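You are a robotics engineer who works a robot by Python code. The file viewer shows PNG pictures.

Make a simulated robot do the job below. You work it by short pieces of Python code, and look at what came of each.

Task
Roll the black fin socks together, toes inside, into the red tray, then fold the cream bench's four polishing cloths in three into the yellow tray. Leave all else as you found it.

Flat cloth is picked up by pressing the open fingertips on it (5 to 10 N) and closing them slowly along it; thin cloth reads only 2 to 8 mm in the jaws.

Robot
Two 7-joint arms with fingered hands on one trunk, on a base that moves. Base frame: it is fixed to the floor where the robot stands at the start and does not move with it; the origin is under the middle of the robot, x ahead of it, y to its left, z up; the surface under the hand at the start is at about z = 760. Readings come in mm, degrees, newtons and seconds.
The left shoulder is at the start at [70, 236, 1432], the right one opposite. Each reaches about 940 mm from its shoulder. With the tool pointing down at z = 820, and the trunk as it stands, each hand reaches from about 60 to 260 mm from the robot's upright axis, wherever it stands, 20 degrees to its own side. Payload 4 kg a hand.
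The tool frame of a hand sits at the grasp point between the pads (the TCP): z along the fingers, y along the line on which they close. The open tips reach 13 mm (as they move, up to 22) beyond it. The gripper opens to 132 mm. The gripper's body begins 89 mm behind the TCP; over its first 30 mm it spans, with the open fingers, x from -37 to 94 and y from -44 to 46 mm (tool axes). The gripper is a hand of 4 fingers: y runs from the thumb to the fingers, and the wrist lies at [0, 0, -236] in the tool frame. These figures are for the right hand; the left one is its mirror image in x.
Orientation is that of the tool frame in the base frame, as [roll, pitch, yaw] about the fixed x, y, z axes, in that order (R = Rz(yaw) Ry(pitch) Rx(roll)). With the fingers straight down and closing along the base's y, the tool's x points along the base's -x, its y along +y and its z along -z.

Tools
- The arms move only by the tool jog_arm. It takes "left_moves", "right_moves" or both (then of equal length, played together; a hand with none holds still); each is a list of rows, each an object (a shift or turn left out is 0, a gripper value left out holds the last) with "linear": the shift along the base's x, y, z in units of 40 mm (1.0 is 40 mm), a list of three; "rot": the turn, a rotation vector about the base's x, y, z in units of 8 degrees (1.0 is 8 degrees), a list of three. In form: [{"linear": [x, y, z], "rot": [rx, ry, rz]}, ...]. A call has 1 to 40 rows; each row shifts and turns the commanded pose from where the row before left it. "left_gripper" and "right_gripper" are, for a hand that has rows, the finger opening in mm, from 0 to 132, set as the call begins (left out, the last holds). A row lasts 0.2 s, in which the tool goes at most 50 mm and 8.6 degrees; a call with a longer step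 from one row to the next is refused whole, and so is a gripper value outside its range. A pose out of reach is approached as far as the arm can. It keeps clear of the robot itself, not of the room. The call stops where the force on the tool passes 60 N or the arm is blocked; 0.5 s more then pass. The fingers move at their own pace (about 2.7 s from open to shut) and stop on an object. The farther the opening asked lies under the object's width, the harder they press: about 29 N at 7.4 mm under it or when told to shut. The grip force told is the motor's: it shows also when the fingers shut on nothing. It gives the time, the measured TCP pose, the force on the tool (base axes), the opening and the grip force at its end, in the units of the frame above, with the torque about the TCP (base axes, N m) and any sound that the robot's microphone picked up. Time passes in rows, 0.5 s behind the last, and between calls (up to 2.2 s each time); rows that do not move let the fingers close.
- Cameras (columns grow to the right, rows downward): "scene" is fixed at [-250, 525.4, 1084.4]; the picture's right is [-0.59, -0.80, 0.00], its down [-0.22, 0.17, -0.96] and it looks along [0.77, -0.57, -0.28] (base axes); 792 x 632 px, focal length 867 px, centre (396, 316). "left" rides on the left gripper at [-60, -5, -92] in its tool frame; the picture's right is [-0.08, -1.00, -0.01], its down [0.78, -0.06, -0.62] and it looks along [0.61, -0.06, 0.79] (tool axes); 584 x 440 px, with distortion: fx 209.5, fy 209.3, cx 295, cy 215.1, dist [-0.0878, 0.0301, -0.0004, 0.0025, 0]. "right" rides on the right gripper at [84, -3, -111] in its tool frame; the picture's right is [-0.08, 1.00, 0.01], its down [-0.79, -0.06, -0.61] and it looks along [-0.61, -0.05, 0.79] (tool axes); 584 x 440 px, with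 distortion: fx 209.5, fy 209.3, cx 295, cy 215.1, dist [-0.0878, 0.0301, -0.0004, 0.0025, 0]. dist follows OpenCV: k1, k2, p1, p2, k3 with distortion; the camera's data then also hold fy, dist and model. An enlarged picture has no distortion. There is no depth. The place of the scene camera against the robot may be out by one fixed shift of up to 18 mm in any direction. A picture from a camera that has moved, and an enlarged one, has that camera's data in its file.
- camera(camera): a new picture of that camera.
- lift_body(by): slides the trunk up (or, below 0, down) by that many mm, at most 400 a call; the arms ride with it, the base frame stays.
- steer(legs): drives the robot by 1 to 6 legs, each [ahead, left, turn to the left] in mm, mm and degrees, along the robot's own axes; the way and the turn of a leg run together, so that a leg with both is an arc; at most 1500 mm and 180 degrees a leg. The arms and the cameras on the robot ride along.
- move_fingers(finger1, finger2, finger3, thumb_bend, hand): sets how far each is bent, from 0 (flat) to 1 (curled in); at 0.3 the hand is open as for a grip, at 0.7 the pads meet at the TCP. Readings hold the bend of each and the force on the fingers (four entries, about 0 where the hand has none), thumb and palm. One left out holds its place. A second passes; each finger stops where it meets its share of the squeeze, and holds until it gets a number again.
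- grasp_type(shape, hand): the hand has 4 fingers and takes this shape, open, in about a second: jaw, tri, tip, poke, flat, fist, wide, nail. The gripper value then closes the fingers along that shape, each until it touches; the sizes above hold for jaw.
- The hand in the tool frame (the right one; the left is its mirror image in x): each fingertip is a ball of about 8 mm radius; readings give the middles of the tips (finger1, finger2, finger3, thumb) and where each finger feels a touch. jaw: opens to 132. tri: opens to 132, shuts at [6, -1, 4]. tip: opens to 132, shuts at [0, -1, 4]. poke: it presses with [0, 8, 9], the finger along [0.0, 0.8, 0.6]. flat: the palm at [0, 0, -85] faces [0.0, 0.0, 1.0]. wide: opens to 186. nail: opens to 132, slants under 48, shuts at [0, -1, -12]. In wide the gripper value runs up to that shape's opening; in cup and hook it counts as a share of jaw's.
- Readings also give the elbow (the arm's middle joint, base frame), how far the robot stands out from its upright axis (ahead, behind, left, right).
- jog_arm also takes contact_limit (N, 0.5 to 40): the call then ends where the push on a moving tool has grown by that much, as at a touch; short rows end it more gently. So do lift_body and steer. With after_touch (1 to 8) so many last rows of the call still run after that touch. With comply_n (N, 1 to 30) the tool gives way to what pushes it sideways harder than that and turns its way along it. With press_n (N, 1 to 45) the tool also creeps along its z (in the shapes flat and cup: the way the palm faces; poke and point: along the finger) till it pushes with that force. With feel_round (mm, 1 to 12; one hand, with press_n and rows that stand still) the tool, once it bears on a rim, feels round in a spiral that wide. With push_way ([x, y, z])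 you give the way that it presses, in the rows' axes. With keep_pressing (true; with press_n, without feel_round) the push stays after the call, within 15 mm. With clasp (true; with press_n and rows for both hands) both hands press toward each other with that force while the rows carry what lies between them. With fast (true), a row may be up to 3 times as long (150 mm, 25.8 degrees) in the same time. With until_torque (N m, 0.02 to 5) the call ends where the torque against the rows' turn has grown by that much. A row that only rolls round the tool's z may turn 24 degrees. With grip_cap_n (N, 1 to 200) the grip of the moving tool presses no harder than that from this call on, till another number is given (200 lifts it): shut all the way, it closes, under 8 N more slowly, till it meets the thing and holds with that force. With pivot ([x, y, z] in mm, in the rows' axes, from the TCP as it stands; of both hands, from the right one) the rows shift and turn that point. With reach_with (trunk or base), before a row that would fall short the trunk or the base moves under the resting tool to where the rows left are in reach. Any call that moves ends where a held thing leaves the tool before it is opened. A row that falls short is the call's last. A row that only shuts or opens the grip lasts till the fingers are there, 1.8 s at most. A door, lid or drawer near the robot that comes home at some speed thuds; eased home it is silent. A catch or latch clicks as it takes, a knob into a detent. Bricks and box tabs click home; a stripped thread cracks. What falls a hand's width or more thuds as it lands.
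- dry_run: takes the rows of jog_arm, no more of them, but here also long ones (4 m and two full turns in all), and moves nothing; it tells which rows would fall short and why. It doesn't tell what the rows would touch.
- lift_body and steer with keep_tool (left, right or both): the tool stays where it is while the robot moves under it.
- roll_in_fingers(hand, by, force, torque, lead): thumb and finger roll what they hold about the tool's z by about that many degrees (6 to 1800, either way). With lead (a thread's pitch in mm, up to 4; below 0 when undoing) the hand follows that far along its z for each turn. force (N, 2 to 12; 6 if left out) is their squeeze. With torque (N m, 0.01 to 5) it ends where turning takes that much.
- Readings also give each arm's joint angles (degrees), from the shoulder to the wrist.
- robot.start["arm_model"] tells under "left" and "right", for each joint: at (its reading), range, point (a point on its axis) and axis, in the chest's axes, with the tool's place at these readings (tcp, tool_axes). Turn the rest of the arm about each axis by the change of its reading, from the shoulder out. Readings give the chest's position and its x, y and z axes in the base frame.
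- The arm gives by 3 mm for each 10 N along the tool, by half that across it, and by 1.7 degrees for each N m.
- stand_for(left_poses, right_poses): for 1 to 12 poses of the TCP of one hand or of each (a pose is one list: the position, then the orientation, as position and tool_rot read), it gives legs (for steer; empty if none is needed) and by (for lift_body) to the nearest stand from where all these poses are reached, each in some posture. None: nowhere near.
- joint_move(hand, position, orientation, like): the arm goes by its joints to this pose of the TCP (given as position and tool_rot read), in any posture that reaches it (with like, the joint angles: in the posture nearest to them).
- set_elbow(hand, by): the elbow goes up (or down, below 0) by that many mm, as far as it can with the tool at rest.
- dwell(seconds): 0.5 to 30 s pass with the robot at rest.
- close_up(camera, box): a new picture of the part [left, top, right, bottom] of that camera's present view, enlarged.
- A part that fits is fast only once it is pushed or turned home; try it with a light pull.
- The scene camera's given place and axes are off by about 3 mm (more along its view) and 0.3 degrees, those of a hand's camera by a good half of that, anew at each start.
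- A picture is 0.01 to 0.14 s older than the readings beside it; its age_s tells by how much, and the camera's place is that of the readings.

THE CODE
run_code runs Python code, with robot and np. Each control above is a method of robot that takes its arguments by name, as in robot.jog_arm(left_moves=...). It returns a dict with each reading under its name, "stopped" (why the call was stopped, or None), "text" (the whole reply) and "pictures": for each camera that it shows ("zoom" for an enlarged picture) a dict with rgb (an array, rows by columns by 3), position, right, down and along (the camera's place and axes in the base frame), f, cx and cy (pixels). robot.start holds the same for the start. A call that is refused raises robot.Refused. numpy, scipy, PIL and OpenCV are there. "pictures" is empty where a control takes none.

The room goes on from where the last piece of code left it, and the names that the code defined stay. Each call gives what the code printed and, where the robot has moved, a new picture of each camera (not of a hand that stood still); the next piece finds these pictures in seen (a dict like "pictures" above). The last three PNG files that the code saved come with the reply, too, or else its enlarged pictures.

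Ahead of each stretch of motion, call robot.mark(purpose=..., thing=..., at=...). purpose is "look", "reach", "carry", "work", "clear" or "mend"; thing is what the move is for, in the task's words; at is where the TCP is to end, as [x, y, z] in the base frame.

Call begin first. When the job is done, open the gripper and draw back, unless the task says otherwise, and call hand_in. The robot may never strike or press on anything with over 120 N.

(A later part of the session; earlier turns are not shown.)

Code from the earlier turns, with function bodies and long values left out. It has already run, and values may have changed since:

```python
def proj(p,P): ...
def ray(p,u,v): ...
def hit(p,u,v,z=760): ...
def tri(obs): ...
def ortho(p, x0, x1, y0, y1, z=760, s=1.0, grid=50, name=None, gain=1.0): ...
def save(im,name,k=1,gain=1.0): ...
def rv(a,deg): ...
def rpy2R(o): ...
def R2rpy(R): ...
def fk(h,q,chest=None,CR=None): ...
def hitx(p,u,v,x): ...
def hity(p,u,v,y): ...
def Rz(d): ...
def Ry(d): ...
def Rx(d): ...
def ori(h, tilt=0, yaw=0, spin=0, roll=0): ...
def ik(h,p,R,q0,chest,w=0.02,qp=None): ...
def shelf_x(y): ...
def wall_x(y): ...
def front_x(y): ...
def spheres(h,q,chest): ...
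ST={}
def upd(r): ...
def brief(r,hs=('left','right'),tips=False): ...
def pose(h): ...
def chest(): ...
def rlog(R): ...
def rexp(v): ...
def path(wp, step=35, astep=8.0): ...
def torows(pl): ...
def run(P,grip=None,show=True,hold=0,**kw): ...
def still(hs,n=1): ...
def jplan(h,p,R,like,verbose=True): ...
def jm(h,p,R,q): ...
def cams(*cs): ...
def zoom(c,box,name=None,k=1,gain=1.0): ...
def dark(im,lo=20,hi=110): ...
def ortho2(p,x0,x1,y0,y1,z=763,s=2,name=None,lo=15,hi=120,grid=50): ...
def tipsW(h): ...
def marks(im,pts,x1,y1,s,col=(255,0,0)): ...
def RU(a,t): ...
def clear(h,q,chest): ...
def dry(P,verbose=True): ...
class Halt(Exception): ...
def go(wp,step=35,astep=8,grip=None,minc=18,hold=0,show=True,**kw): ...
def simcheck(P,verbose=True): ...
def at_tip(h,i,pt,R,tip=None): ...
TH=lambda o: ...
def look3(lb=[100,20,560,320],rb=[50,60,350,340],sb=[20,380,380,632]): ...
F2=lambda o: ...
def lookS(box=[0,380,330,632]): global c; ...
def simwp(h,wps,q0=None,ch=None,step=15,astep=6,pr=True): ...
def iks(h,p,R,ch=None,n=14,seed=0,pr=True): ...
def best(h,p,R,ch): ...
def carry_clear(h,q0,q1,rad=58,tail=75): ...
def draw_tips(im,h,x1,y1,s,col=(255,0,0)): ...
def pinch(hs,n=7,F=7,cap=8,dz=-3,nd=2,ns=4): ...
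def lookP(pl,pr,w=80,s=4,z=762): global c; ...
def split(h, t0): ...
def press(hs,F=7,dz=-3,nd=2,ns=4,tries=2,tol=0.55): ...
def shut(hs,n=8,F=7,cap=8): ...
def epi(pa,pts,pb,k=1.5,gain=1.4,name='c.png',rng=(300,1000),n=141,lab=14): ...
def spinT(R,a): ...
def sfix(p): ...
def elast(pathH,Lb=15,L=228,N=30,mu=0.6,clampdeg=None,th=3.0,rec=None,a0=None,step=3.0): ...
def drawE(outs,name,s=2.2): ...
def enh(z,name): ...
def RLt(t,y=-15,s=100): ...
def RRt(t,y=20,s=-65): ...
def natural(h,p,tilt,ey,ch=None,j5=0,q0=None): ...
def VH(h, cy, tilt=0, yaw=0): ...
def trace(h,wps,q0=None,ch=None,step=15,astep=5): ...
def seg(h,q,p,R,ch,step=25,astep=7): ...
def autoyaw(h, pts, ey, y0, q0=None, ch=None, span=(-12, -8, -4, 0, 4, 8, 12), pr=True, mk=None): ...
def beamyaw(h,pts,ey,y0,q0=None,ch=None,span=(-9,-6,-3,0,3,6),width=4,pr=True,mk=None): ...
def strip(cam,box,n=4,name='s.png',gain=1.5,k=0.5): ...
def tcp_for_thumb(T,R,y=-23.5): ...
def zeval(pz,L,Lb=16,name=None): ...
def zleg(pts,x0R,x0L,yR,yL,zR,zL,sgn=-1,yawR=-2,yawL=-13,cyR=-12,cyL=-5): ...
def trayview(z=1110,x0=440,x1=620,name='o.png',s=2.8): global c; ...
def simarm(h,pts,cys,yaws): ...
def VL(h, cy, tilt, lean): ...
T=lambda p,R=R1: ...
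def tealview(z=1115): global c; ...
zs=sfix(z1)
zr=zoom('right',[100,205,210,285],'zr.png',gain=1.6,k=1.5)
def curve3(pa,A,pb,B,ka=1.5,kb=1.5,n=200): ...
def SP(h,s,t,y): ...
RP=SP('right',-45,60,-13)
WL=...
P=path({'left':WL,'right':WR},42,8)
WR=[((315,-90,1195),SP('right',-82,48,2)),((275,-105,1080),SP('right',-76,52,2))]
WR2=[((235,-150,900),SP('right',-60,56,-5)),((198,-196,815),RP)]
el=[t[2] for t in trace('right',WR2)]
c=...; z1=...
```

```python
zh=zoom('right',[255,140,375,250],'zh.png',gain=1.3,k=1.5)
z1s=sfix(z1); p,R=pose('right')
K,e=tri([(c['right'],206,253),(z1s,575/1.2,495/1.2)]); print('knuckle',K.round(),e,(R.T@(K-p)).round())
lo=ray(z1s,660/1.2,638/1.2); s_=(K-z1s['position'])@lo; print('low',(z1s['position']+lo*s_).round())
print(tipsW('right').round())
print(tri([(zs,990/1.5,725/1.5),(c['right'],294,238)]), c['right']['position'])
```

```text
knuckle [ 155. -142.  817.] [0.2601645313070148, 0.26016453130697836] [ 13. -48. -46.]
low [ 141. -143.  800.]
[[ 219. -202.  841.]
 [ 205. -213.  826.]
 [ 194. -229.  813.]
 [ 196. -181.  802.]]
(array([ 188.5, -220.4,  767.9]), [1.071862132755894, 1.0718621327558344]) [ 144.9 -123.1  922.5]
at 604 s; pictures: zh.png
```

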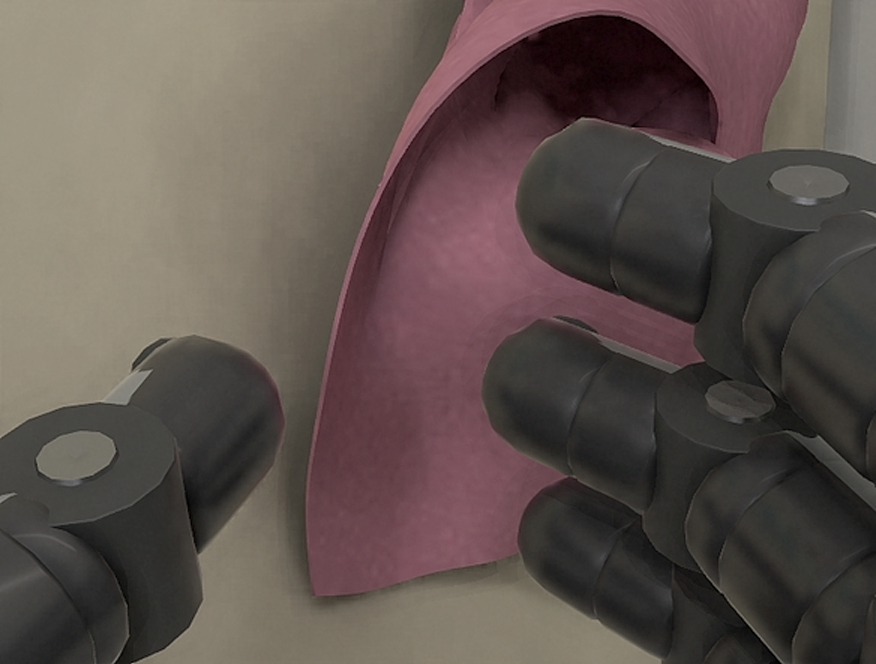

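```python
E=curve3(zh,[(313,595),(309,550),(307,500),(312,450),(320,400),(330,350),(342,290),(362,230)],zr,[(104,390),(108,385),(130,357),(150,335),(180,312),(220,297),(260,294),(320,300)])
print()
E=curve3(zh,[(313,595),(309,550),(307,500),(312,450),(320,400),(330,350),(342,290),(362,230)],zs,[(1000,729),(990,725),(940,703),(905,683),(860,648),(820,608),(770,565),(720,520),(680,470)])
```

```text
[ 190. -222.  765.] 0.0
[ 196. -219.  767.] 0.0
[ 224. -251.  711.] 0.0
[ 208. -211.  776.] 0.0
[ 227. -226.  752.] 0.0
[ 228. -216.  769.] 0.0
[ 229. -207.  784.] 0.4
[ 233. -202.  795.] 0.6

[ 189. -220.  769.] 0.1
[ 194. -217.  771.] 0.0
[ 200. -213.  774.] 0.1
[ 206. -209.  779.] 0.0
[ 211. -206.  784.] 0.0
[ 217. -204.  789.] 0.0
[ 223. -201.  794.] 0.0
[ 231. -200.  798.] 0.0
at 604 s; pictures: none, as the robot has not moved
```

```python
robot.mark(purpose='reach',thing='pink polishing cloth',at=[204,-223,779])
r=upd(robot.move_fingers(hand='right',thumb_bend=0.70,finger1=0.56,finger3=0.5,finger2=0.61)); brief(r,['right'],tips=True)
r=go({'right':[((205,-203,800),RP),((205,-205,780.5),RP),((204,-222,779.5),RP)]},step=[12,8,6],hold=1)
print(tipsW('right').round(1))
zh=zoom('right',[255,140,375,250],'zh.png',gain=1.3,k=1.2)
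z1=zoom('scene',[690,330,790,420],'s.png',k=1.2,gain=1.3)
```

```text
right p [196.7, -195.7, 815.5] o [129.5, -37.4, 50.3] F [-0.3, 0.4, 0.7] open 32.5 g 0.0 q [-26.8, 0.4, 2.7, 88.9, 8.6, -3.1, 51.1] ff [0.1, 0.0, 0.0, 0.0, 0.0, 0.0]
   tips [[23.4, 31.1, 6.8], [0.3, 23.4, 5.1], [-23.5, 38.6, 4.8], [-0.5, -8.9, 3.3]] [0.56, 0.61, 0.51, 0.69] fingers
t 605.3 chest [-243.6, 118.8, 1453.7] base [-243.7, 117.3, 0.1]
right rows 8 end q [-22.   3.   4.  78.   6.   3.  54.] maxerr 0.0 min clear (44, 'palm-bench', 8)
right p [204.6, -222.5, 780.0] o [128.9, -38.0, 50.5] F [-0.3, 0.4, 3.9] open 31.5 g 1.4 q [-21.9, 2.6, 4.7, 78.1, 6.2, 3.1, 53.9] ff [0.1, 0.0, 0.1, 0.1, 2.8, 0.1]
t 607.6 chest [-243.7, 119.0, 1453.7] base [-243.7, 117.3, 0.1]
[[ 227.7 -233.5  810.1]
 [ 213.3 -241.3  792. ]
 [ 204.9 -268.8  788. ]
 [ 205.6 -216.2  773.1]]
at 608 s; pictures: scene, right, zh.png, s.png
```

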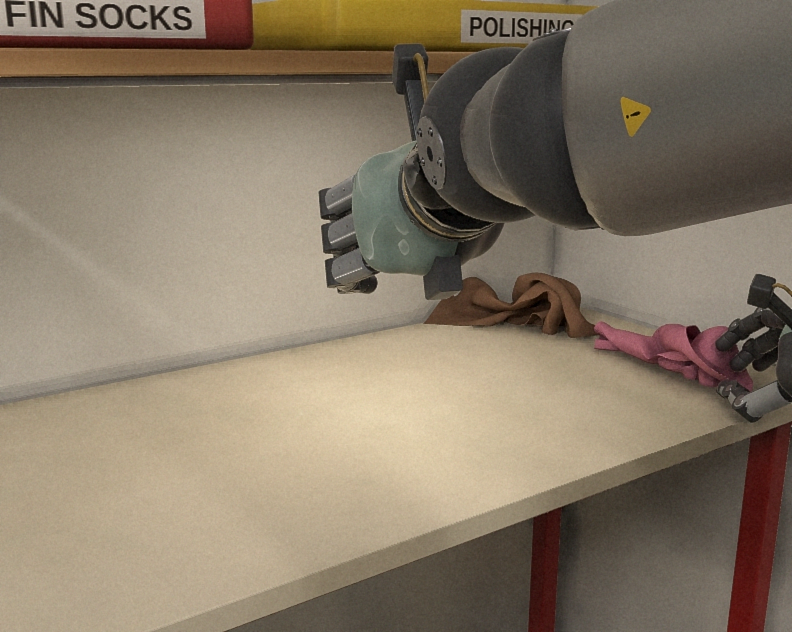

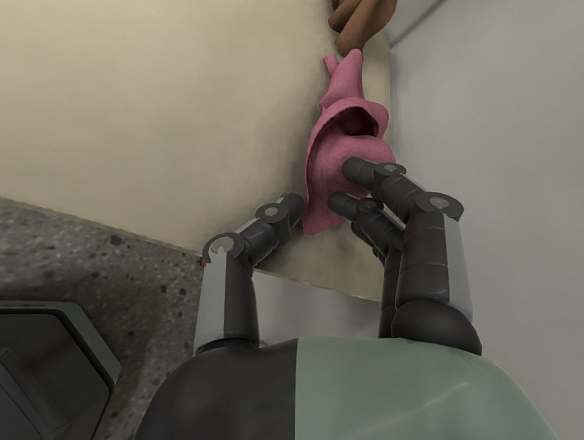

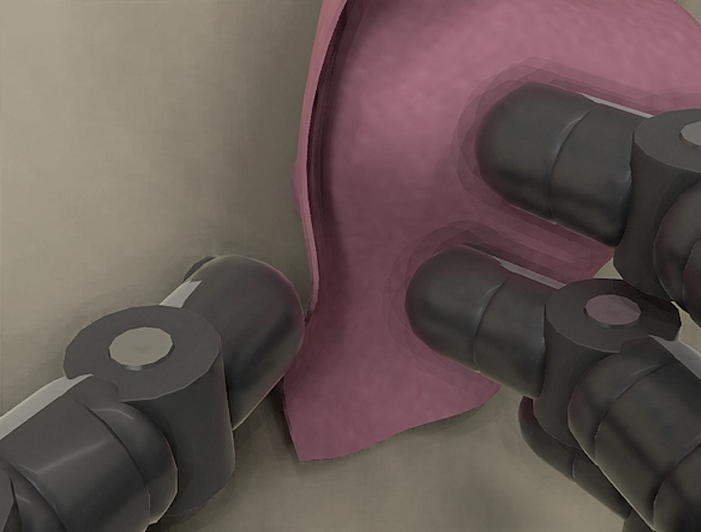

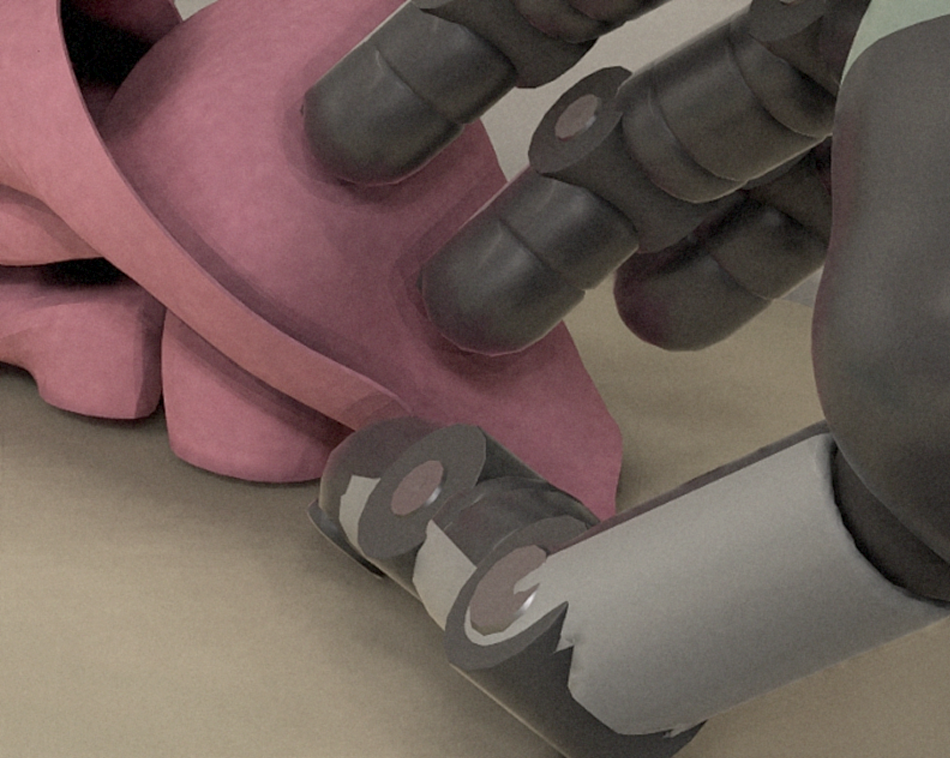

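```python
th=np.array(ST['right_fingertips'][3]); R2=SP('right',-35,58,-13)
pT=np.array([209.5,-221,773.3])-R2@th
print(pT.round(1),np.round([pT+R2@np.array(f) for f in ST['right_fingertips']],1))
r=go({'right':[(pT,R2)]},step=4,astep=4,hold=0)
r=upd(robot.move_fingers(hand='right',finger2=0.76,thumb_bend=0.71)); r=upd(robot.dwell(seconds=1.0)); brief(r,['right'],tips=True)
zh=zoom('right',[255,140,375,250],'zh.png',gain=1.3,k=1.2)
z1=zoom('scene',[690,330,790,420],'s.png',k=1.2,gain=1.3)
```

```text
[ 208.  -228.2  779.1] [[ 230.  -245.6  806.9]
 [ 215.  -249.3  788. ]
 [ 204.2 -275.1  780. ]
 [ 209.5 -221.   773.3]]
right rows 3 end q [-21.   1.   8.  79.   3.  -1.  62.] maxerr 0.0 min clear (43, 'palm-bench', 3)
right p [207.5, -227.7, 779.4] o [137.4, -43.8, 40.1] F [-1.0, 1.2, 2.8] open 32.2 g 0.7 q [-21.3, 1.3, 7.9, 79.4, 2.9, -0.7, 61.4] ff [0.0, 0.0, 0.0, 0.0, 2.2, 0.1]
t 608.7 chest [-243.7, 119.0, 1453.6] base [-243.7, 117.3, 0.1]
right p [207.7, -227.6, 778.8] o [137.3, -43.8, 40.1] F [0.2, 0.4, 1.8] open 30.7 g 0.5 q [-21.3, 1.3, 7.9, 79.2, 2.9, -0.6, 61.3] ff [0.0, 0.0, 0.1, 0.1, 1.0, 0.0]
   tips [[23.4, 31.1, 6.8], [-0.4, 4.9, -0.5], [-23.1, 40.6, 5.4], [0.6, -8.3, 3.8]] [0.56, 0.72, 0.5, 0.7] fingers
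t 611.0 chest [-243.5, 118.8, 1453.7] base [-243.7, 117.3, 0.1]
at 611 s; pictures: scene, right, zh.png, s.png
```

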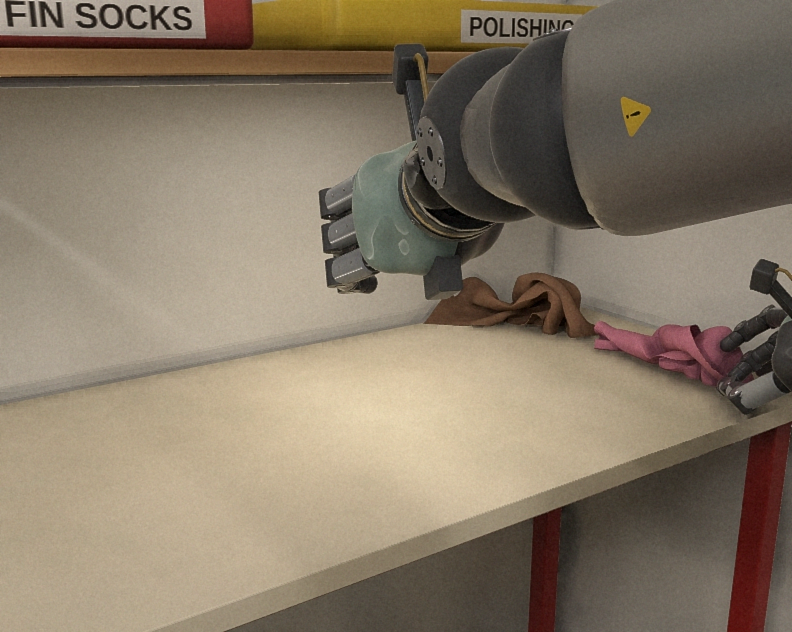

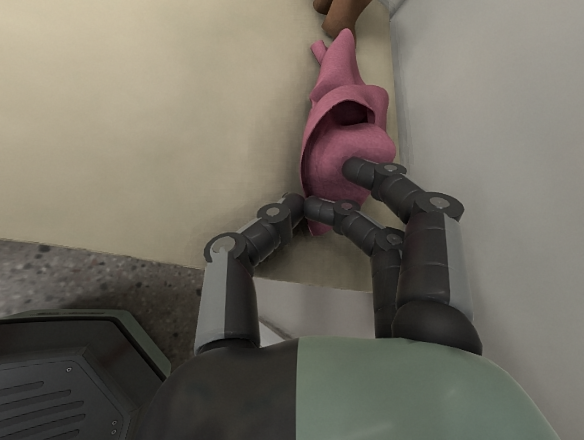

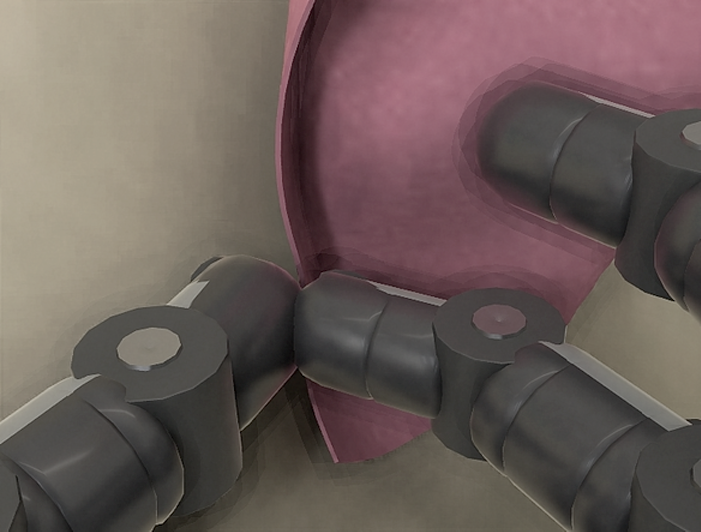

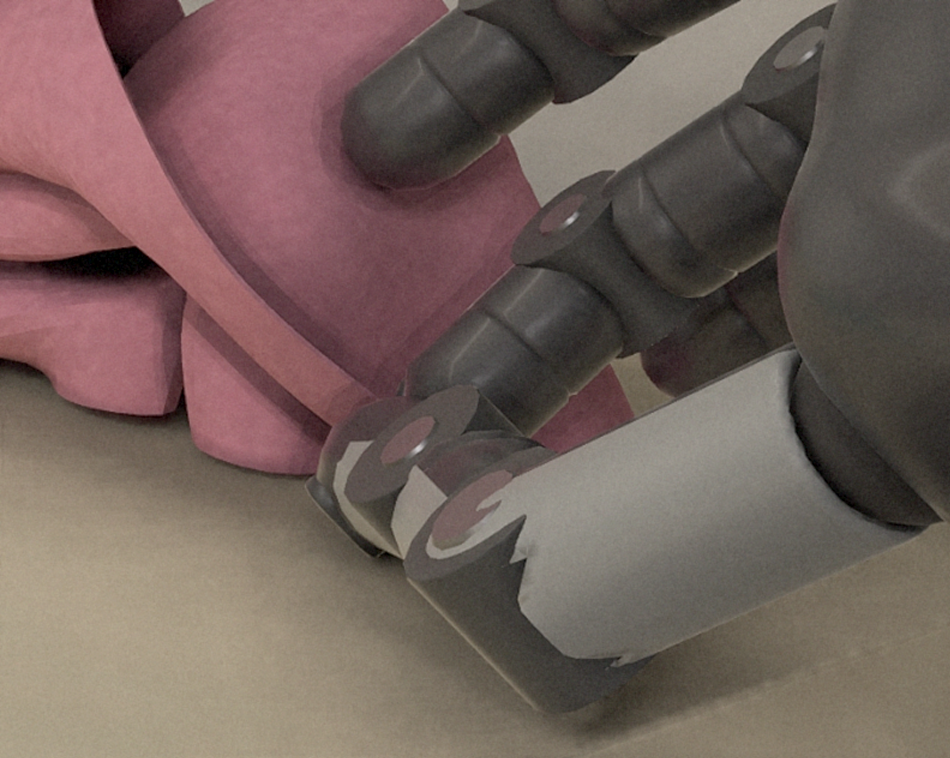

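```python
Cn=hit(zh,335/1.2,462/1.2,767); print('corner',Cn.round())
RV=VL('right',-18,2,0)
p,R=pose('right')
W=[(p+[-2,4,22],R),((203,-232,835),RV)]
print(trace('right',W))
robot.mark(purpose='mend',thing='pink polishing cloth',at=[203,-232,835])
r=go({'right':W},step=[8,20],astep=8,grip={'right':25},hold=1)
brief(r,['right'],tips=True)
c=cams('left','right')
save(ortho(c['right'],160,280,-290,-170,z=768,s=6,gain=1.4,grid=20),'o.png')
z1=zoom('scene',[660,300,790,420],'s.png',k=1.2,gain=1.3)
```

```text
corner [ 193. -239.  767.]
[(array([-24.,   1.,   8.,  85.,   3.,  -4.,  61.]), np.float64(0.0), -127, -125, -125), (array([  4.,   9.,  20.,  82., -67., -82.,  65.]), np.float64(0.0), -217, -137, -182)]
right rows 13 end q [  4.   8.  21.  82. -66. -83.  63.] maxerr 0.0 min clear (-14, 'fore-rwall', 12)
right rows 13 end q [  4.   8.  21.  82. -66. -83.  63.] maxerr 0.0 min clear (-14, 'fore-rwall', 12)
Traceback (most recent call last):
  File "code290", line 7, in <module>
    r=go({'right':W},step=[8,20],astep=8,grip={'right':25},hold=1)
  File "code32", line 41, in go
    if W<minc: simcheck(P); raise Halt('clearance %s'%W)
                            ^^^^^^^^^^^^^^^^^^^^^^^^^^^^
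Halt: clearance -14
at 611 s; pictures: none, as the robot has not moved
```

```python
qn,e,a=ik('right',np.array([203,-232,835.]),RV,[0,8,0,85,0,-80,10],chest(),w=0.01); print(qn.round(),e,fk('right',qn,chest())[2][3:6].round(),clear('right',qn,chest()))
for s1,t1,y1 in ((-35,25,-5),(-30,25,0),(-35,25,-15),(-25,20,-10),(-45,30,-15),(-45,30,-25),(-45,30,5)):
    W=[(p+[-2,4,22],R),((203,-228,825),SP('right',s1,t1,y1)),((203,-232,835),RV)]
    T_=trace('right',W); print((s1,t1,y1),T_[1][0],T_[2][0],T_[2][2],clear('right',T_[2][0],chest()))
```

```text
[ -1.   0.  17.  90.  -3. -87.   4.] 0.0004648735521247555 [[-148. -126. 1106.]
 [ 119. -210. 1072.]
 [ 195. -229. 1071.]] (43, 'palm-rwall')
(-35, 25, -5) [-16.   6.  15.  98. -21. -56.  70.] [  3.   6.  22.  84. -59. -85.  54.] -169 (-4, 'fore-rwall')
(-30, 25, 0) [-15.   6.  17.  97. -28. -55.  75.] [  4.   8.  21.  82. -66. -83.  62.] -181 (-13, 'fore-rwall')
(-35, 25, -15) [-16.   2.  12.  98.  -6. -58.  65.] [  2.   4.  23.  86. -45. -86.  41.] -150 (5, 'fore-rwall')
(-25, 20, -10) [-12.  -1.  18.  97. -12. -65.  70.] [  2.   4.  23.  86. -47. -86.  43.] -152 (5, 'fore-rwall')
(-45, 30, -15) [-19.   5.   8.  99.  -4. -51.  59.] [  2.   4.  23.  86. -47. -86.  42.] -163 (5, 'fore-rwall')
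(-45, 30, -25) [-18.   1.   6.  99.  12. -52.  54.] [  1.   2.  22.  88. -33. -87.  29.] -140 (23, 'fore-rwall')
(-45, 30, 5) [-19.  17.   9.  96. -29. -44.  68.] [  6.  14.  15.  79. -75. -77.  77.] -232 (-27, 'fore-rwall')
at 611 s; pictures: none, as the robot has not moved
```

```python
r=go({'right':[(p+[-2,6,14],R),(p+[-4,12,42],R)]},step=[5,14],grip={'right':25},hold=1)
brief(r,['right'],tips=True)
pV=np.array([203,-236,828.])
qV=jplan('right',pV,RV,qn)
q0=np.array(ST['right_joint angles']); 
print([np.round([fk('right',q0+(qV-q0)*s,chest())[0]+fk('right',q0+(qV-q0)*s,chest())[1]@np.array(f) for f in ST['right_fingertips']]) for s in (0.25,0.5,0.75,1)])
```

```text
right rows 7 end q [-26.  -0.   7.  90.   4.  -7.  60.] maxerr 0.0 min clear (47, 'palm-bench', 1)
right p [203.3, -216.3, 820.9] o [137.4, -43.7, 40.1] F [-0.3, 0.5, 0.4] open 25.1 g 0.0 q [-26.1, 0.6, 6.6, 90.6, 4.4, -7.2, 60.9] ff [0.0, 0.0, 0.0, 0.1, 0.0, 0.1]
t 612.9 chest [-243.9, 118.5, 1453.2] base [-243.7, 117.3, 0.1]
right p [203.3, -216.3, 820.9] o [137.4, -43.7, 40.1] F [-0.3, 0.5, 0.4] open 25.1 g 0.0 q [-26.1, 0.6, 6.6, 90.6, 4.4, -7.2, 60.9] ff [0.0, 0.0, 0.0, 0.1, 0.0, 0.1]
   tips [[23.1, 101.2, -12.8], [0.6, 21.4, 6.0], [-22.7, 102.7, -11.8], [0.2, -23.3, 3.8]] [0.01, 0.62, 0.0, 0.62] tip
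t 612.9 chest [-243.9, 118.5, 1453.2] base [-243.7, 117.3, 0.1]
right q [ -0.2   0.2  17.9  88.4  -3.1 -86.3   3.2] err 0.0 0.0 clear (39, 'palm-rwall', np.float64(1.0)) tip zmin 770 arm-arm 297 mid [ 218.7 -232.   799.2] [ 222.2 -240.   791.6] [ 216.1 -240.9  800.8]
[array([[ 261., -293.,  873.],
       [ 231., -249.,  807.],
       [ 232., -323.,  852.],
       [ 213., -215.,  784.]]), array([[ 292., -287.,  854.],
       [ 238., -254.,  796.],
       [ 264., -322.,  843.],
       [ 210., -225.,  778.]]), array([[ 307., -271.,  842.],
       [ 236., -252.,  801.],
       [ 286., -311.,  839.],
       [ 198., -229.,  791.]]), array([[ 306., -245.,  844.],
       [ 224., -242.,  823.],
       [ 293., -289.,  843.],
       [ 181., -229.,  823.]])]
at 613 s; pictures: scene, right
```

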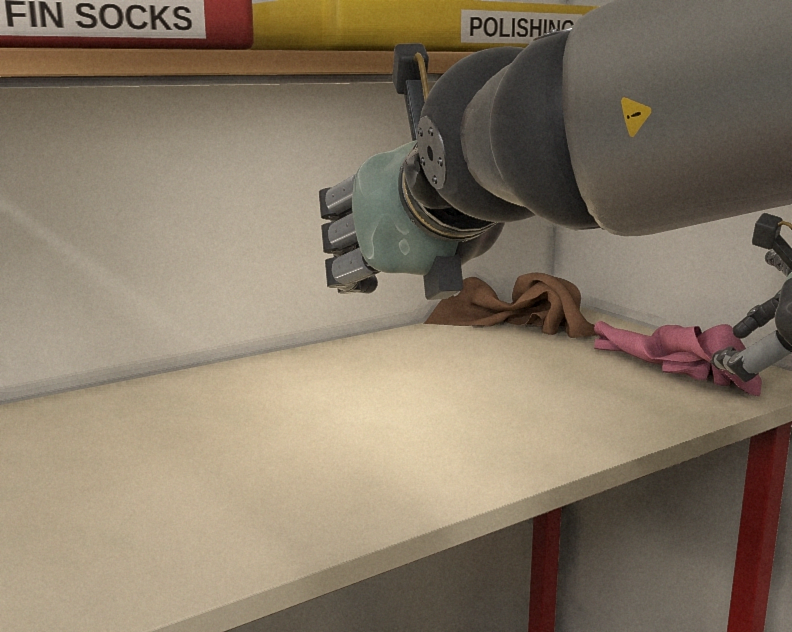

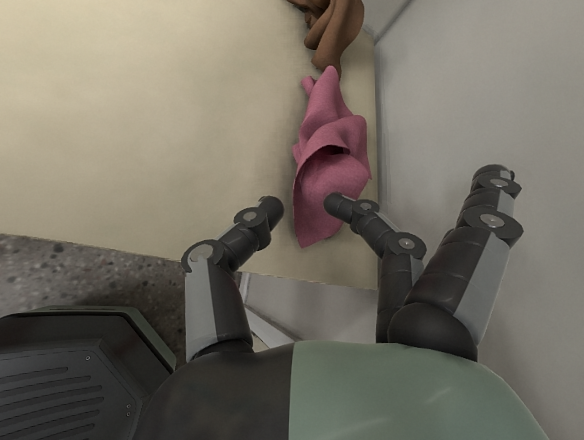

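```python
pV=np.array([200,-236,885.])
qV=jplan('right',pV,RV,qn)
print([np.round([fk('right',q0+(qV-q0)*s,chest())[0]+fk('right',q0+(qV-q0)*s,chest())[1]@np.array(ST['right_fingertips'][i]) for i in (1,3)]) for s in (0.15,0.3,0.5,0.75)])
jm('right',pV,RV,qV)
r=go({'right':[((200,-236,820),RV)]},step=25,hold=1)
c=cams('left','right')
save(ortho(c['right'],160,280,-290,-170,z=768,s=6,gain=1.4,grid=20),'o.png')
z1=zoom('scene',[660,300,790,420],'s.png',k=1.2,gain=1.3)
zh=zoom('right',[220,110,380,250],'zh.png',gain=1.3,k=1.2)
```

```text
right q [ -0.8  -0.6  18.5  98.4  -3.2 -95.5   2.7] err 0.0 0.0 clear (39, 'palm-rwall', np.float64(1.0)) tip zmin 790 arm-arm 297 mid [ 223.4 -231.8  812.8] [ 228.1 -239.5  819.7] [ 219.5 -240.4  843.6]
[array([[ 228., -245.,  822.],
       [ 214., -208.,  800.]]), array([[ 238., -251.,  820.],
       [ 219., -217.,  798.]]), array([[ 244., -254.,  824.],
       [ 216., -225.,  806.]]), array([[ 239., -251.,  844.],
       [ 201., -229.,  834.]])]
right p [200.5, -236.3, 884.9] o [177.9, -0.2, 72.0] F [0.0, 0.1, -0.1] open 25.0 g 0.1 q [-0.7, -1.3, 20.3, 98.6, -7.9, -95.4, 5.5] ff [0.0, 0.1, 0.0, 0.0, 0.0, 0.0]
t 615.6 chest [-242.9, 118.6, 1453.8] base [-243.7, 117.3, 0.1]
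right rows 3 end q [ -1.   0.  18.  87.  -7. -85.   7.] maxerr 0.0 min clear (39, 'palm-rwall', 1)
right p [199.7, -236.1, 820.2] o [178.3, 0.3, 71.9] F [-0.1, -0.1, -0.3] open 25.0 g 0.0 q [-0.7, 0.6, 18.0, 87.7, -6.9, -85.4, 6.9] ff [0.0, 0.0, 0.0, 0.1, 0.1, 0.0]
t 616.7 chest [-242.7, 118.5, 1453.8] base [-243.7, 117.3, 0.1]
at 617 s; pictures: scene, right, o.png, s.png, zh.png
```

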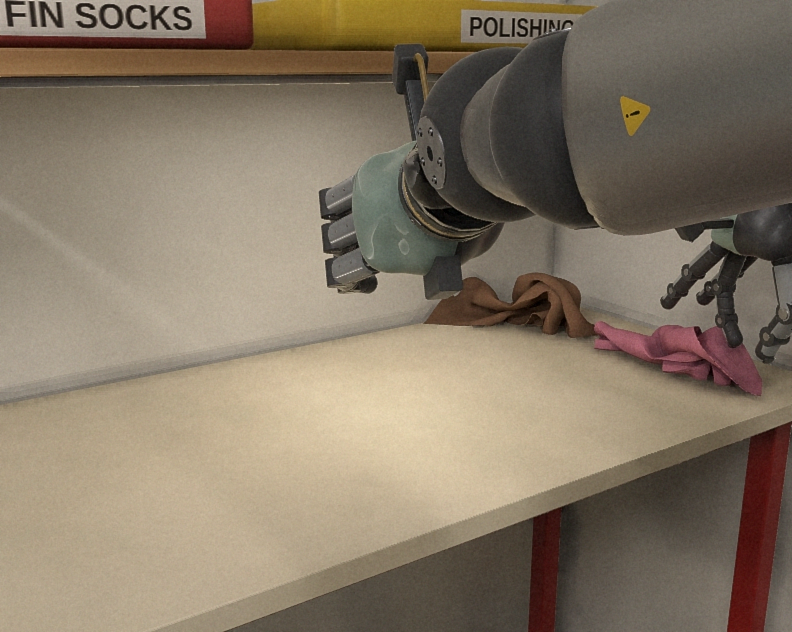

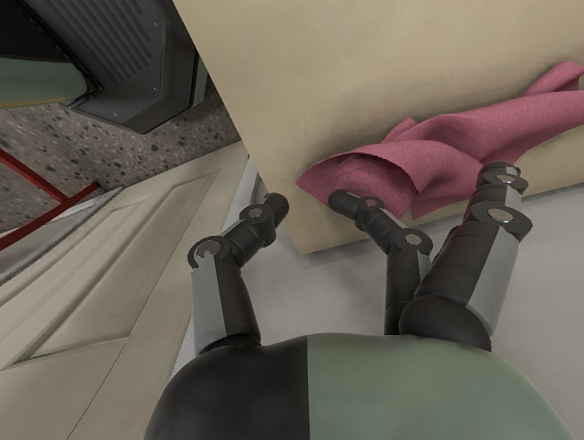

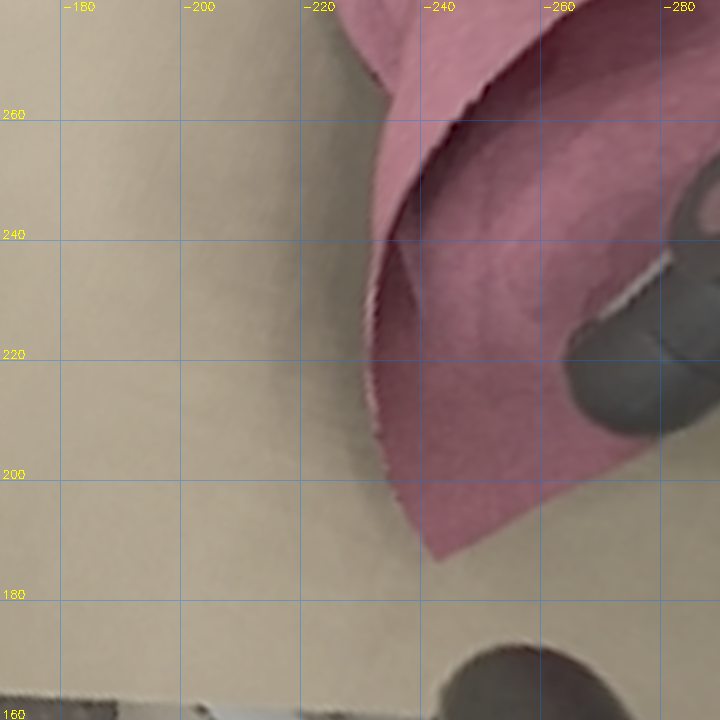

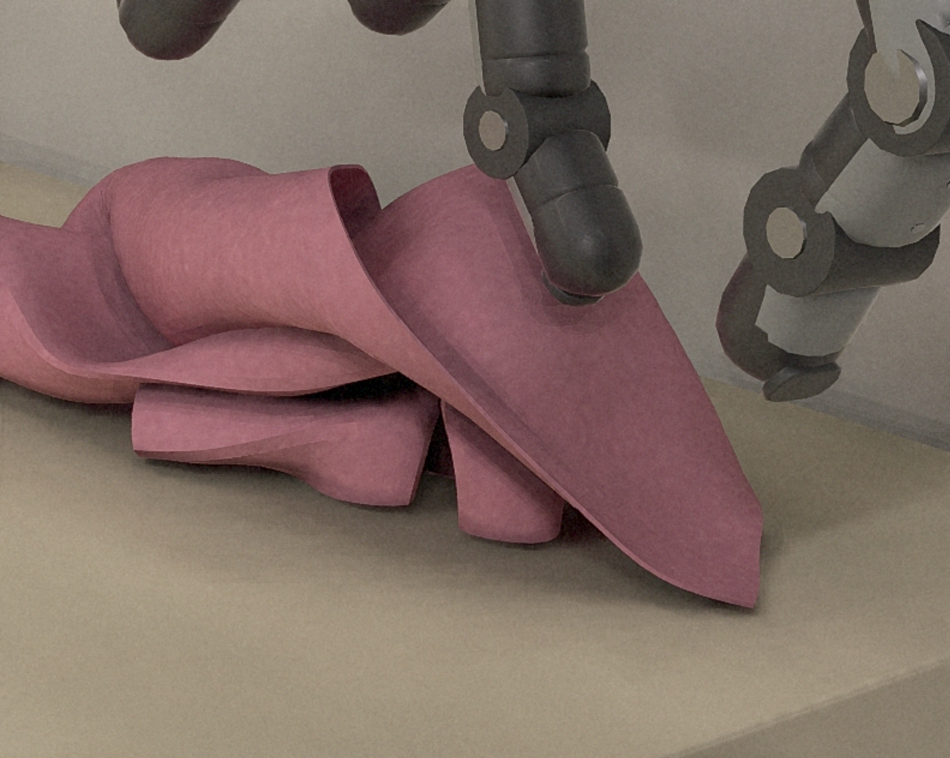

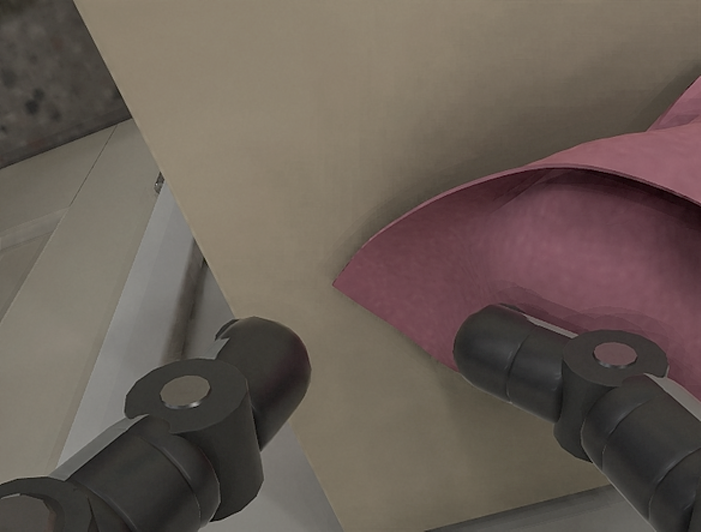

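```python
print(tri([(sfix(z1),755/1.2,605/1.2),(zh,333/1.2,284/1.2)]))
robot.mark(purpose='reach',thing='pink polishing cloth',at=[203,-247,775])
RV2=VL('right',-15,1,0)
r=go({'right':[((203,-247,792),RV2),((203,-247.5,781),RV2)]},step=[15,6],hold=1)
r=press(['right'],F=5)
zh=zoom('right',[220,110,380,250],'zh.png',gain=1.3,k=1.2)
z1=zoom('scene',[690,330,790,420],'s.png',k=1.2,gain=1.3)
```

```text
(array([ 185.7, -244.6,  766.6]), [0.8443595549204583, 0.8443595549204286])
right rows 5 end q [  2.   2.  19.  78.  -9. -79.   4.] maxerr 0.0 min clear (27, 'wrist-rwall', 3)
right p [202.9, -247.8, 781.1] o [179.1, 0.0, 74.9] F [0.1, -0.2, -0.1] open 25.0 g 0.1 q [2.1, 1.5, 19.2, 78.2, -4.1, -79.6, -0.1] ff [0.1, 0.0, 0.0, 0.0, 0.1, 0.1]
t 618.0 chest [-242.7, 118.4, 1453.3] base [-243.7, 117.3, 0.1]
right pressed [203.4, -248.0, 776.3] [-0.9, -0.5, 4.3] tipz [790.6 771.5 789.8 772.7] [0.1, 0.0, 0.1, 0.0, 3.1, 0.0] split -14.1 of 22
right pressed [203.8, -248.1, 776.2] [-0.5, -0.4, 4.8] tipz [790.1 771.3 789.1 772.7] [0.0, 0.0, 0.0, 0.0, 2.9, 0.0] split 3.1 of 22
at 621 s; pictures: scene, right, zh.png, s.png
```

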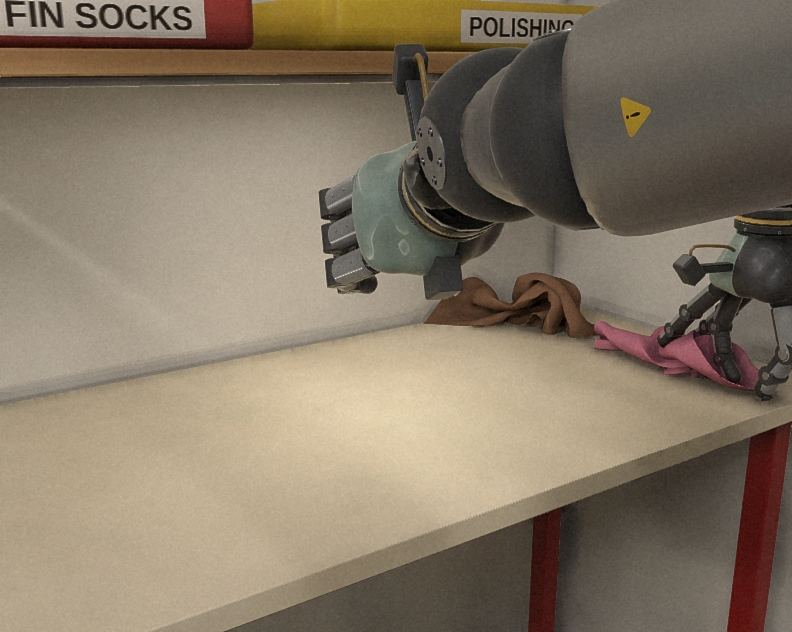

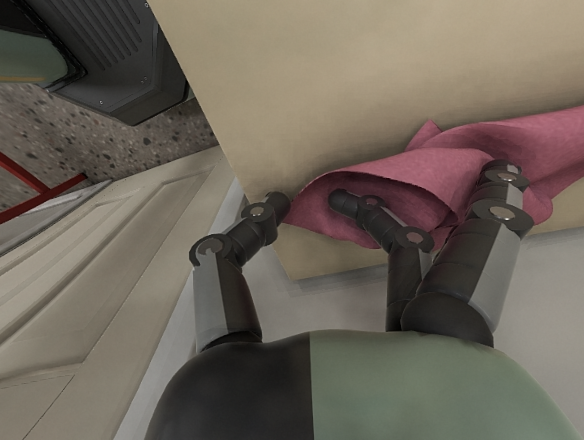

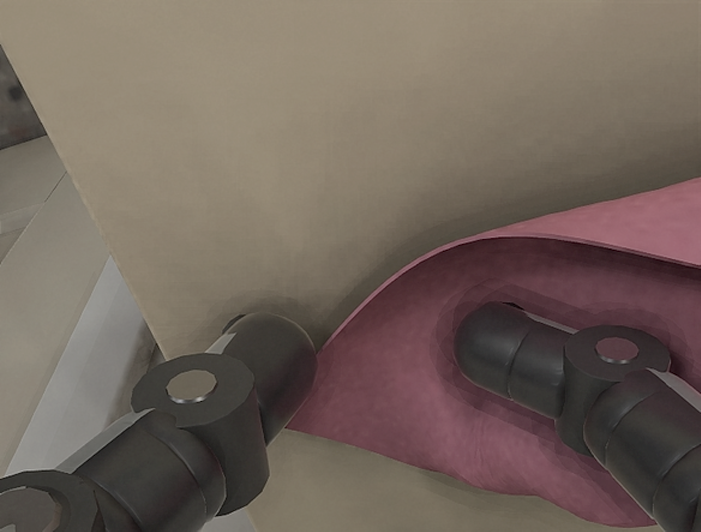

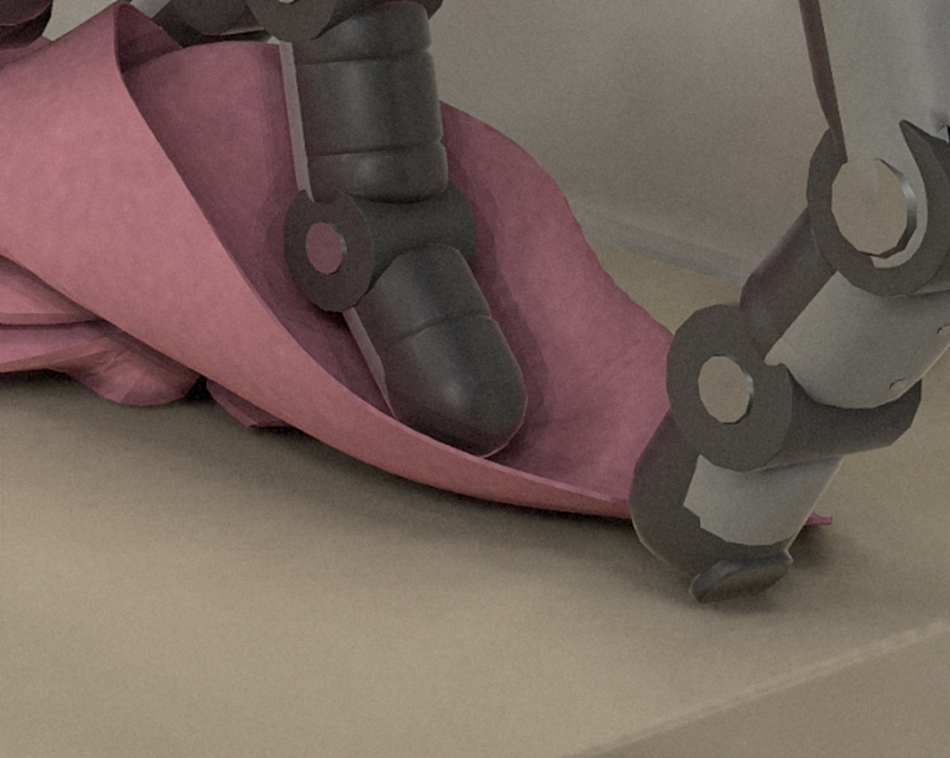

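```python
print(tipsW('right').round(1))
for z in (765,768,771): print(z,hit(sfix(z1),830/1.2,518/1.2,z).round())
for uv in ((285,428),(360,448),(440,470),(318,350),(370,292)): print(uv,hit(zh,uv[0]/1.2,uv[1]/1.2,767).round())
save(draw_tips(ortho(zh,160,260,-300,-200,z=767,s=7,gain=1.3,grid=20),'right',260,-200,7),'o.png')
```

```text
[[ 307.4 -252.1  790.1]
 [ 223.1 -253.2  771.3]
 [ 296.9 -296.7  789.1]
 [ 182.9 -243.   772.7]]
765 [ 185. -274.  765.]
768 [ 180. -267.  768.]
771 [ 176. -259.  771.]
(285, 428) [ 176. -262.  767.]
(360, 448) [ 189. -272.  767.]
(440, 470) [ 204. -284.  767.]
(318, 350) [ 190. -246.  767.]
(370, 292) [ 203. -237.  767.]
at 621 s; pictures: o.png
```

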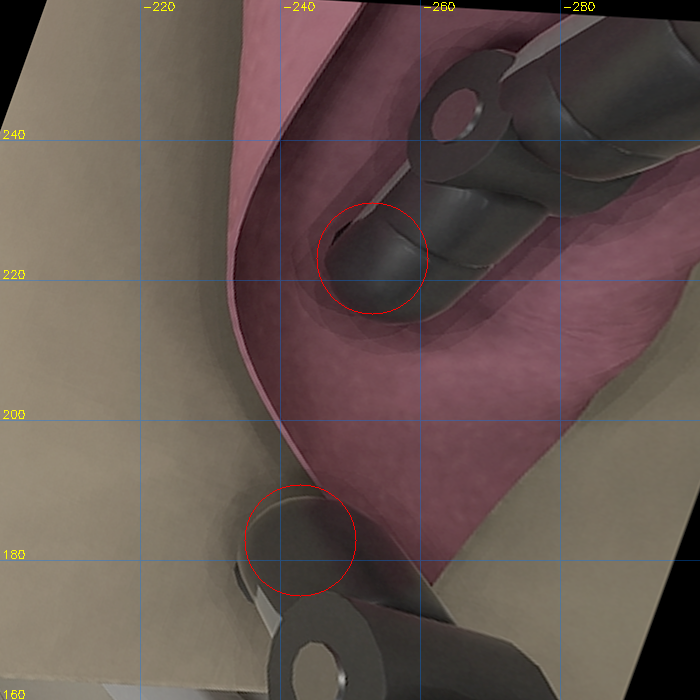

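```python
p,R=pose('right'); RV3=VL('right',-8,1,0)
robot.mark(purpose='mend',thing='pink polishing cloth',at=[190,-258,790])
r=go({'right':[(p+[0,0,22],R),((190,-257,798),RV3)]},step=[11,9],hold=1,minc=12)
zh=zoom('right',[220,110,380,250],'zh.png',gain=1.3,k=1.2)
z1=zoom('scene',[690,330,790,420],'s.png',k=1.2,gain=1.3)
save(draw_tips(ortho(zh,160,260,-300,-200,z=767,s=7,gain=1.3,grid=20),'right',260,-200,7),'o.png')
```

```text
right rows 4 end q [  0.   1.  22.  83.  -9. -82.  -5.] maxerr 0.0 min clear (17, 'wrist-rwall', 4)
right p [188.4, -255.8, 795.9] o [179.1, -0.1, 82.4] F [0.3, 0.1, 0.0] open 25.1 g 0.2 q [-0.2, 0.9, 22.1, 83.1, -9.2, -82.2, -5.4] ff [0.0, 0.1, 0.0, 0.0, 0.0, 0.1]
t 621.8 chest [-242.9, 118.5, 1453.3] base [-243.7, 117.3, 0.1]
at 622 s; pictures: scene, right, zh.png, s.png, o.png
```

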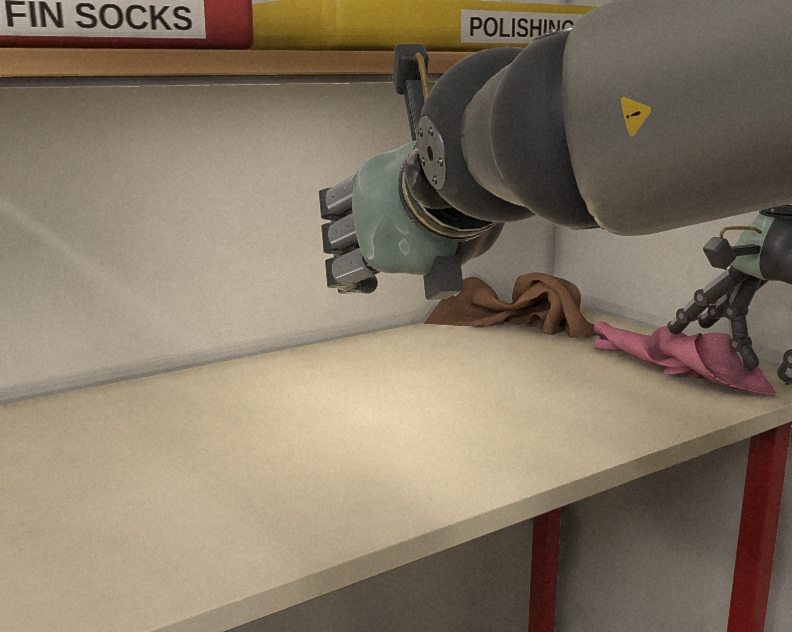

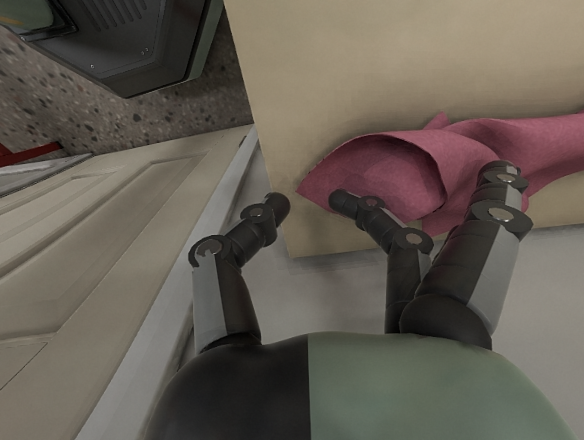

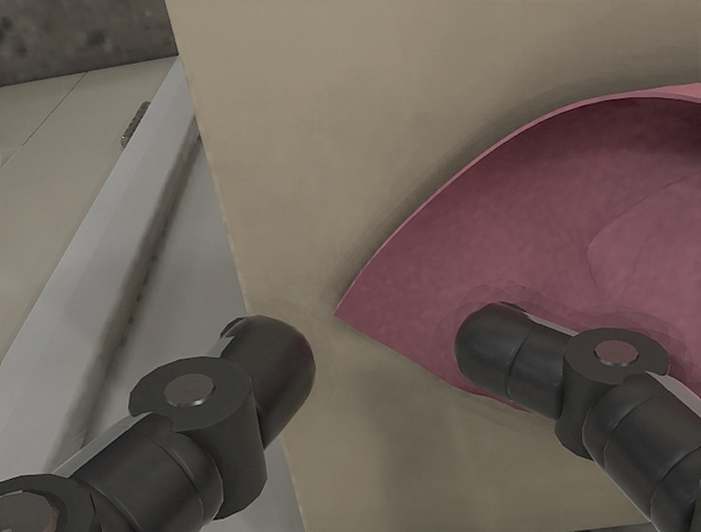

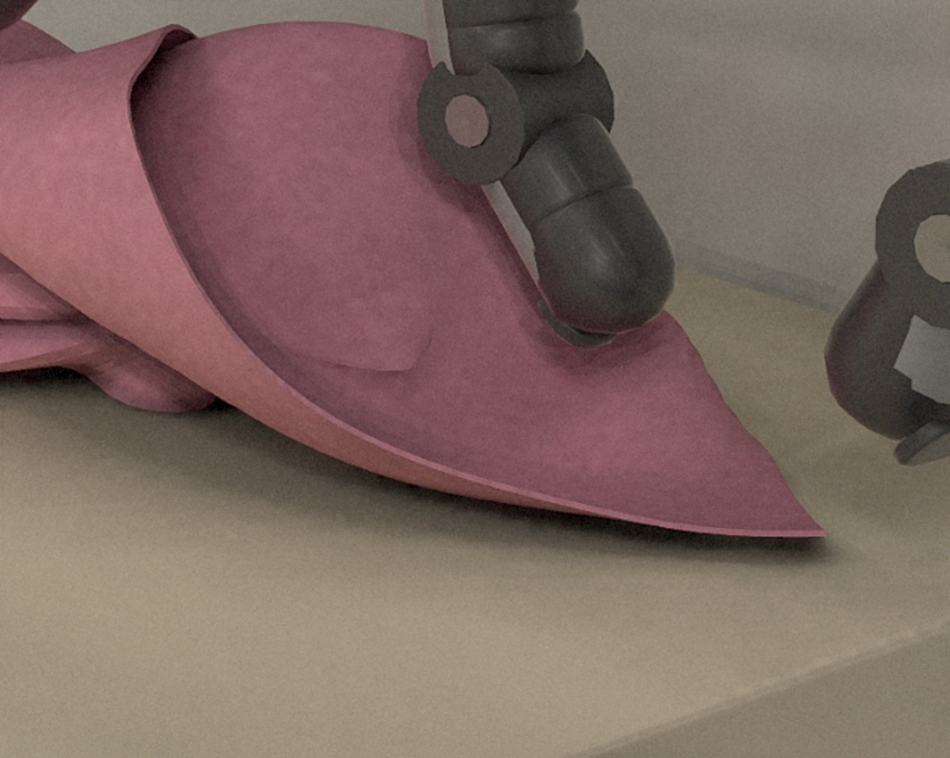

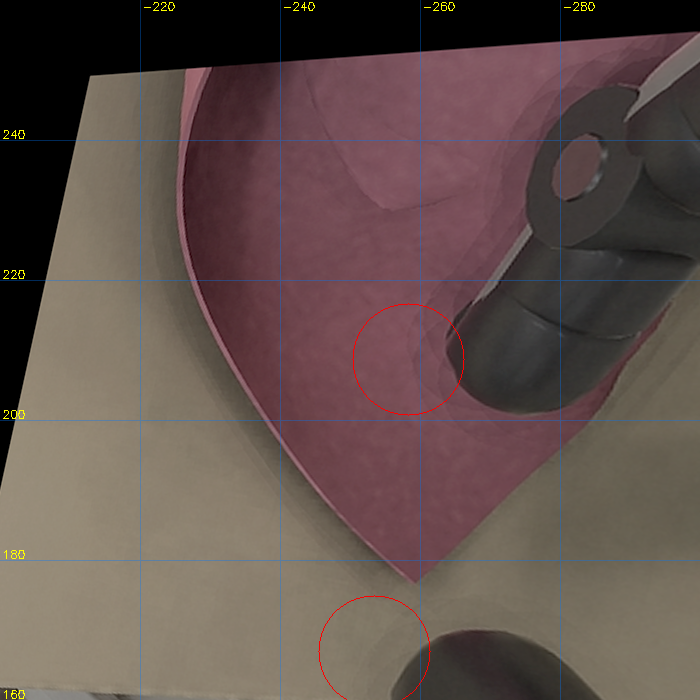

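```python
RV3=VL('right',-5,0.5,0)
robot.mark(purpose='reach',thing='pink polishing cloth',at=[192,-259,776])
r=go({'right':[((191.5,-258.5,781),RV3)]},step=6,hold=1,minc=10)
r=press(['right'],F=5,tries=1)
print(tipsW('right').round(1))
r=shut(['right'],n=8,F=5,cap=10)
zh=zoom('right',[220,110,380,250],'zh.png',gain=1.3,k=1.2)
z1=zoom('scene',[690,330,790,420],'s.png',k=1.2,gain=1.3)
```

```text
right rows 3 end q [  1.   2.  21.  79. -10. -80.  -7.] maxerr 0.0 min clear (15, 'wrist-rwall', 3)
right p [191.4, -259.6, 780.5] o [179.6, 0.2, 84.9] F [0.0, -0.5, 0.1] open 25.2 g 0.0 q [1.0, 2.3, 21.1, 78.9, -9.7, -79.9, -6.5] ff [0.0, 0.0, 0.0, 0.1, 0.1, 0.0]
t 622.7 chest [-242.7, 118.4, 1453.3] base [-243.7, 117.3, 0.1]
right pressed [192.2, -259.1, 776.5] [-0.1, -0.7, 4.7] tipz [790.1 771.4 789.3 772.4] [0.1, 0.0, 0.0, 0.1, 3.3, 0.0] split -1.2 of 21
[[ 294.9 -245.   790.1]
 [ 212.1 -260.6  771.4]
 [ 292.4 -290.8  789.3]
 [ 170.3 -257.2  772.4]]
right p [192.5, -258.9, 776.7] o [179.6, 0.2, 84.9] F [-0.6, 0.8, 3.3] open 0.0 g 9.4 q [1.3, 2.5, 20.9, 77.8, -9.6, -79.2, -6.4] ff [0.0, 0.1, 0.0, 0.0, 0.0, 0.1]
t 626.5 chest [-242.7, 118.6, 1453.2] base [-243.6, 117.3, 0.1]
at 627 s; pictures: scene, right, zh.png, s.png
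```

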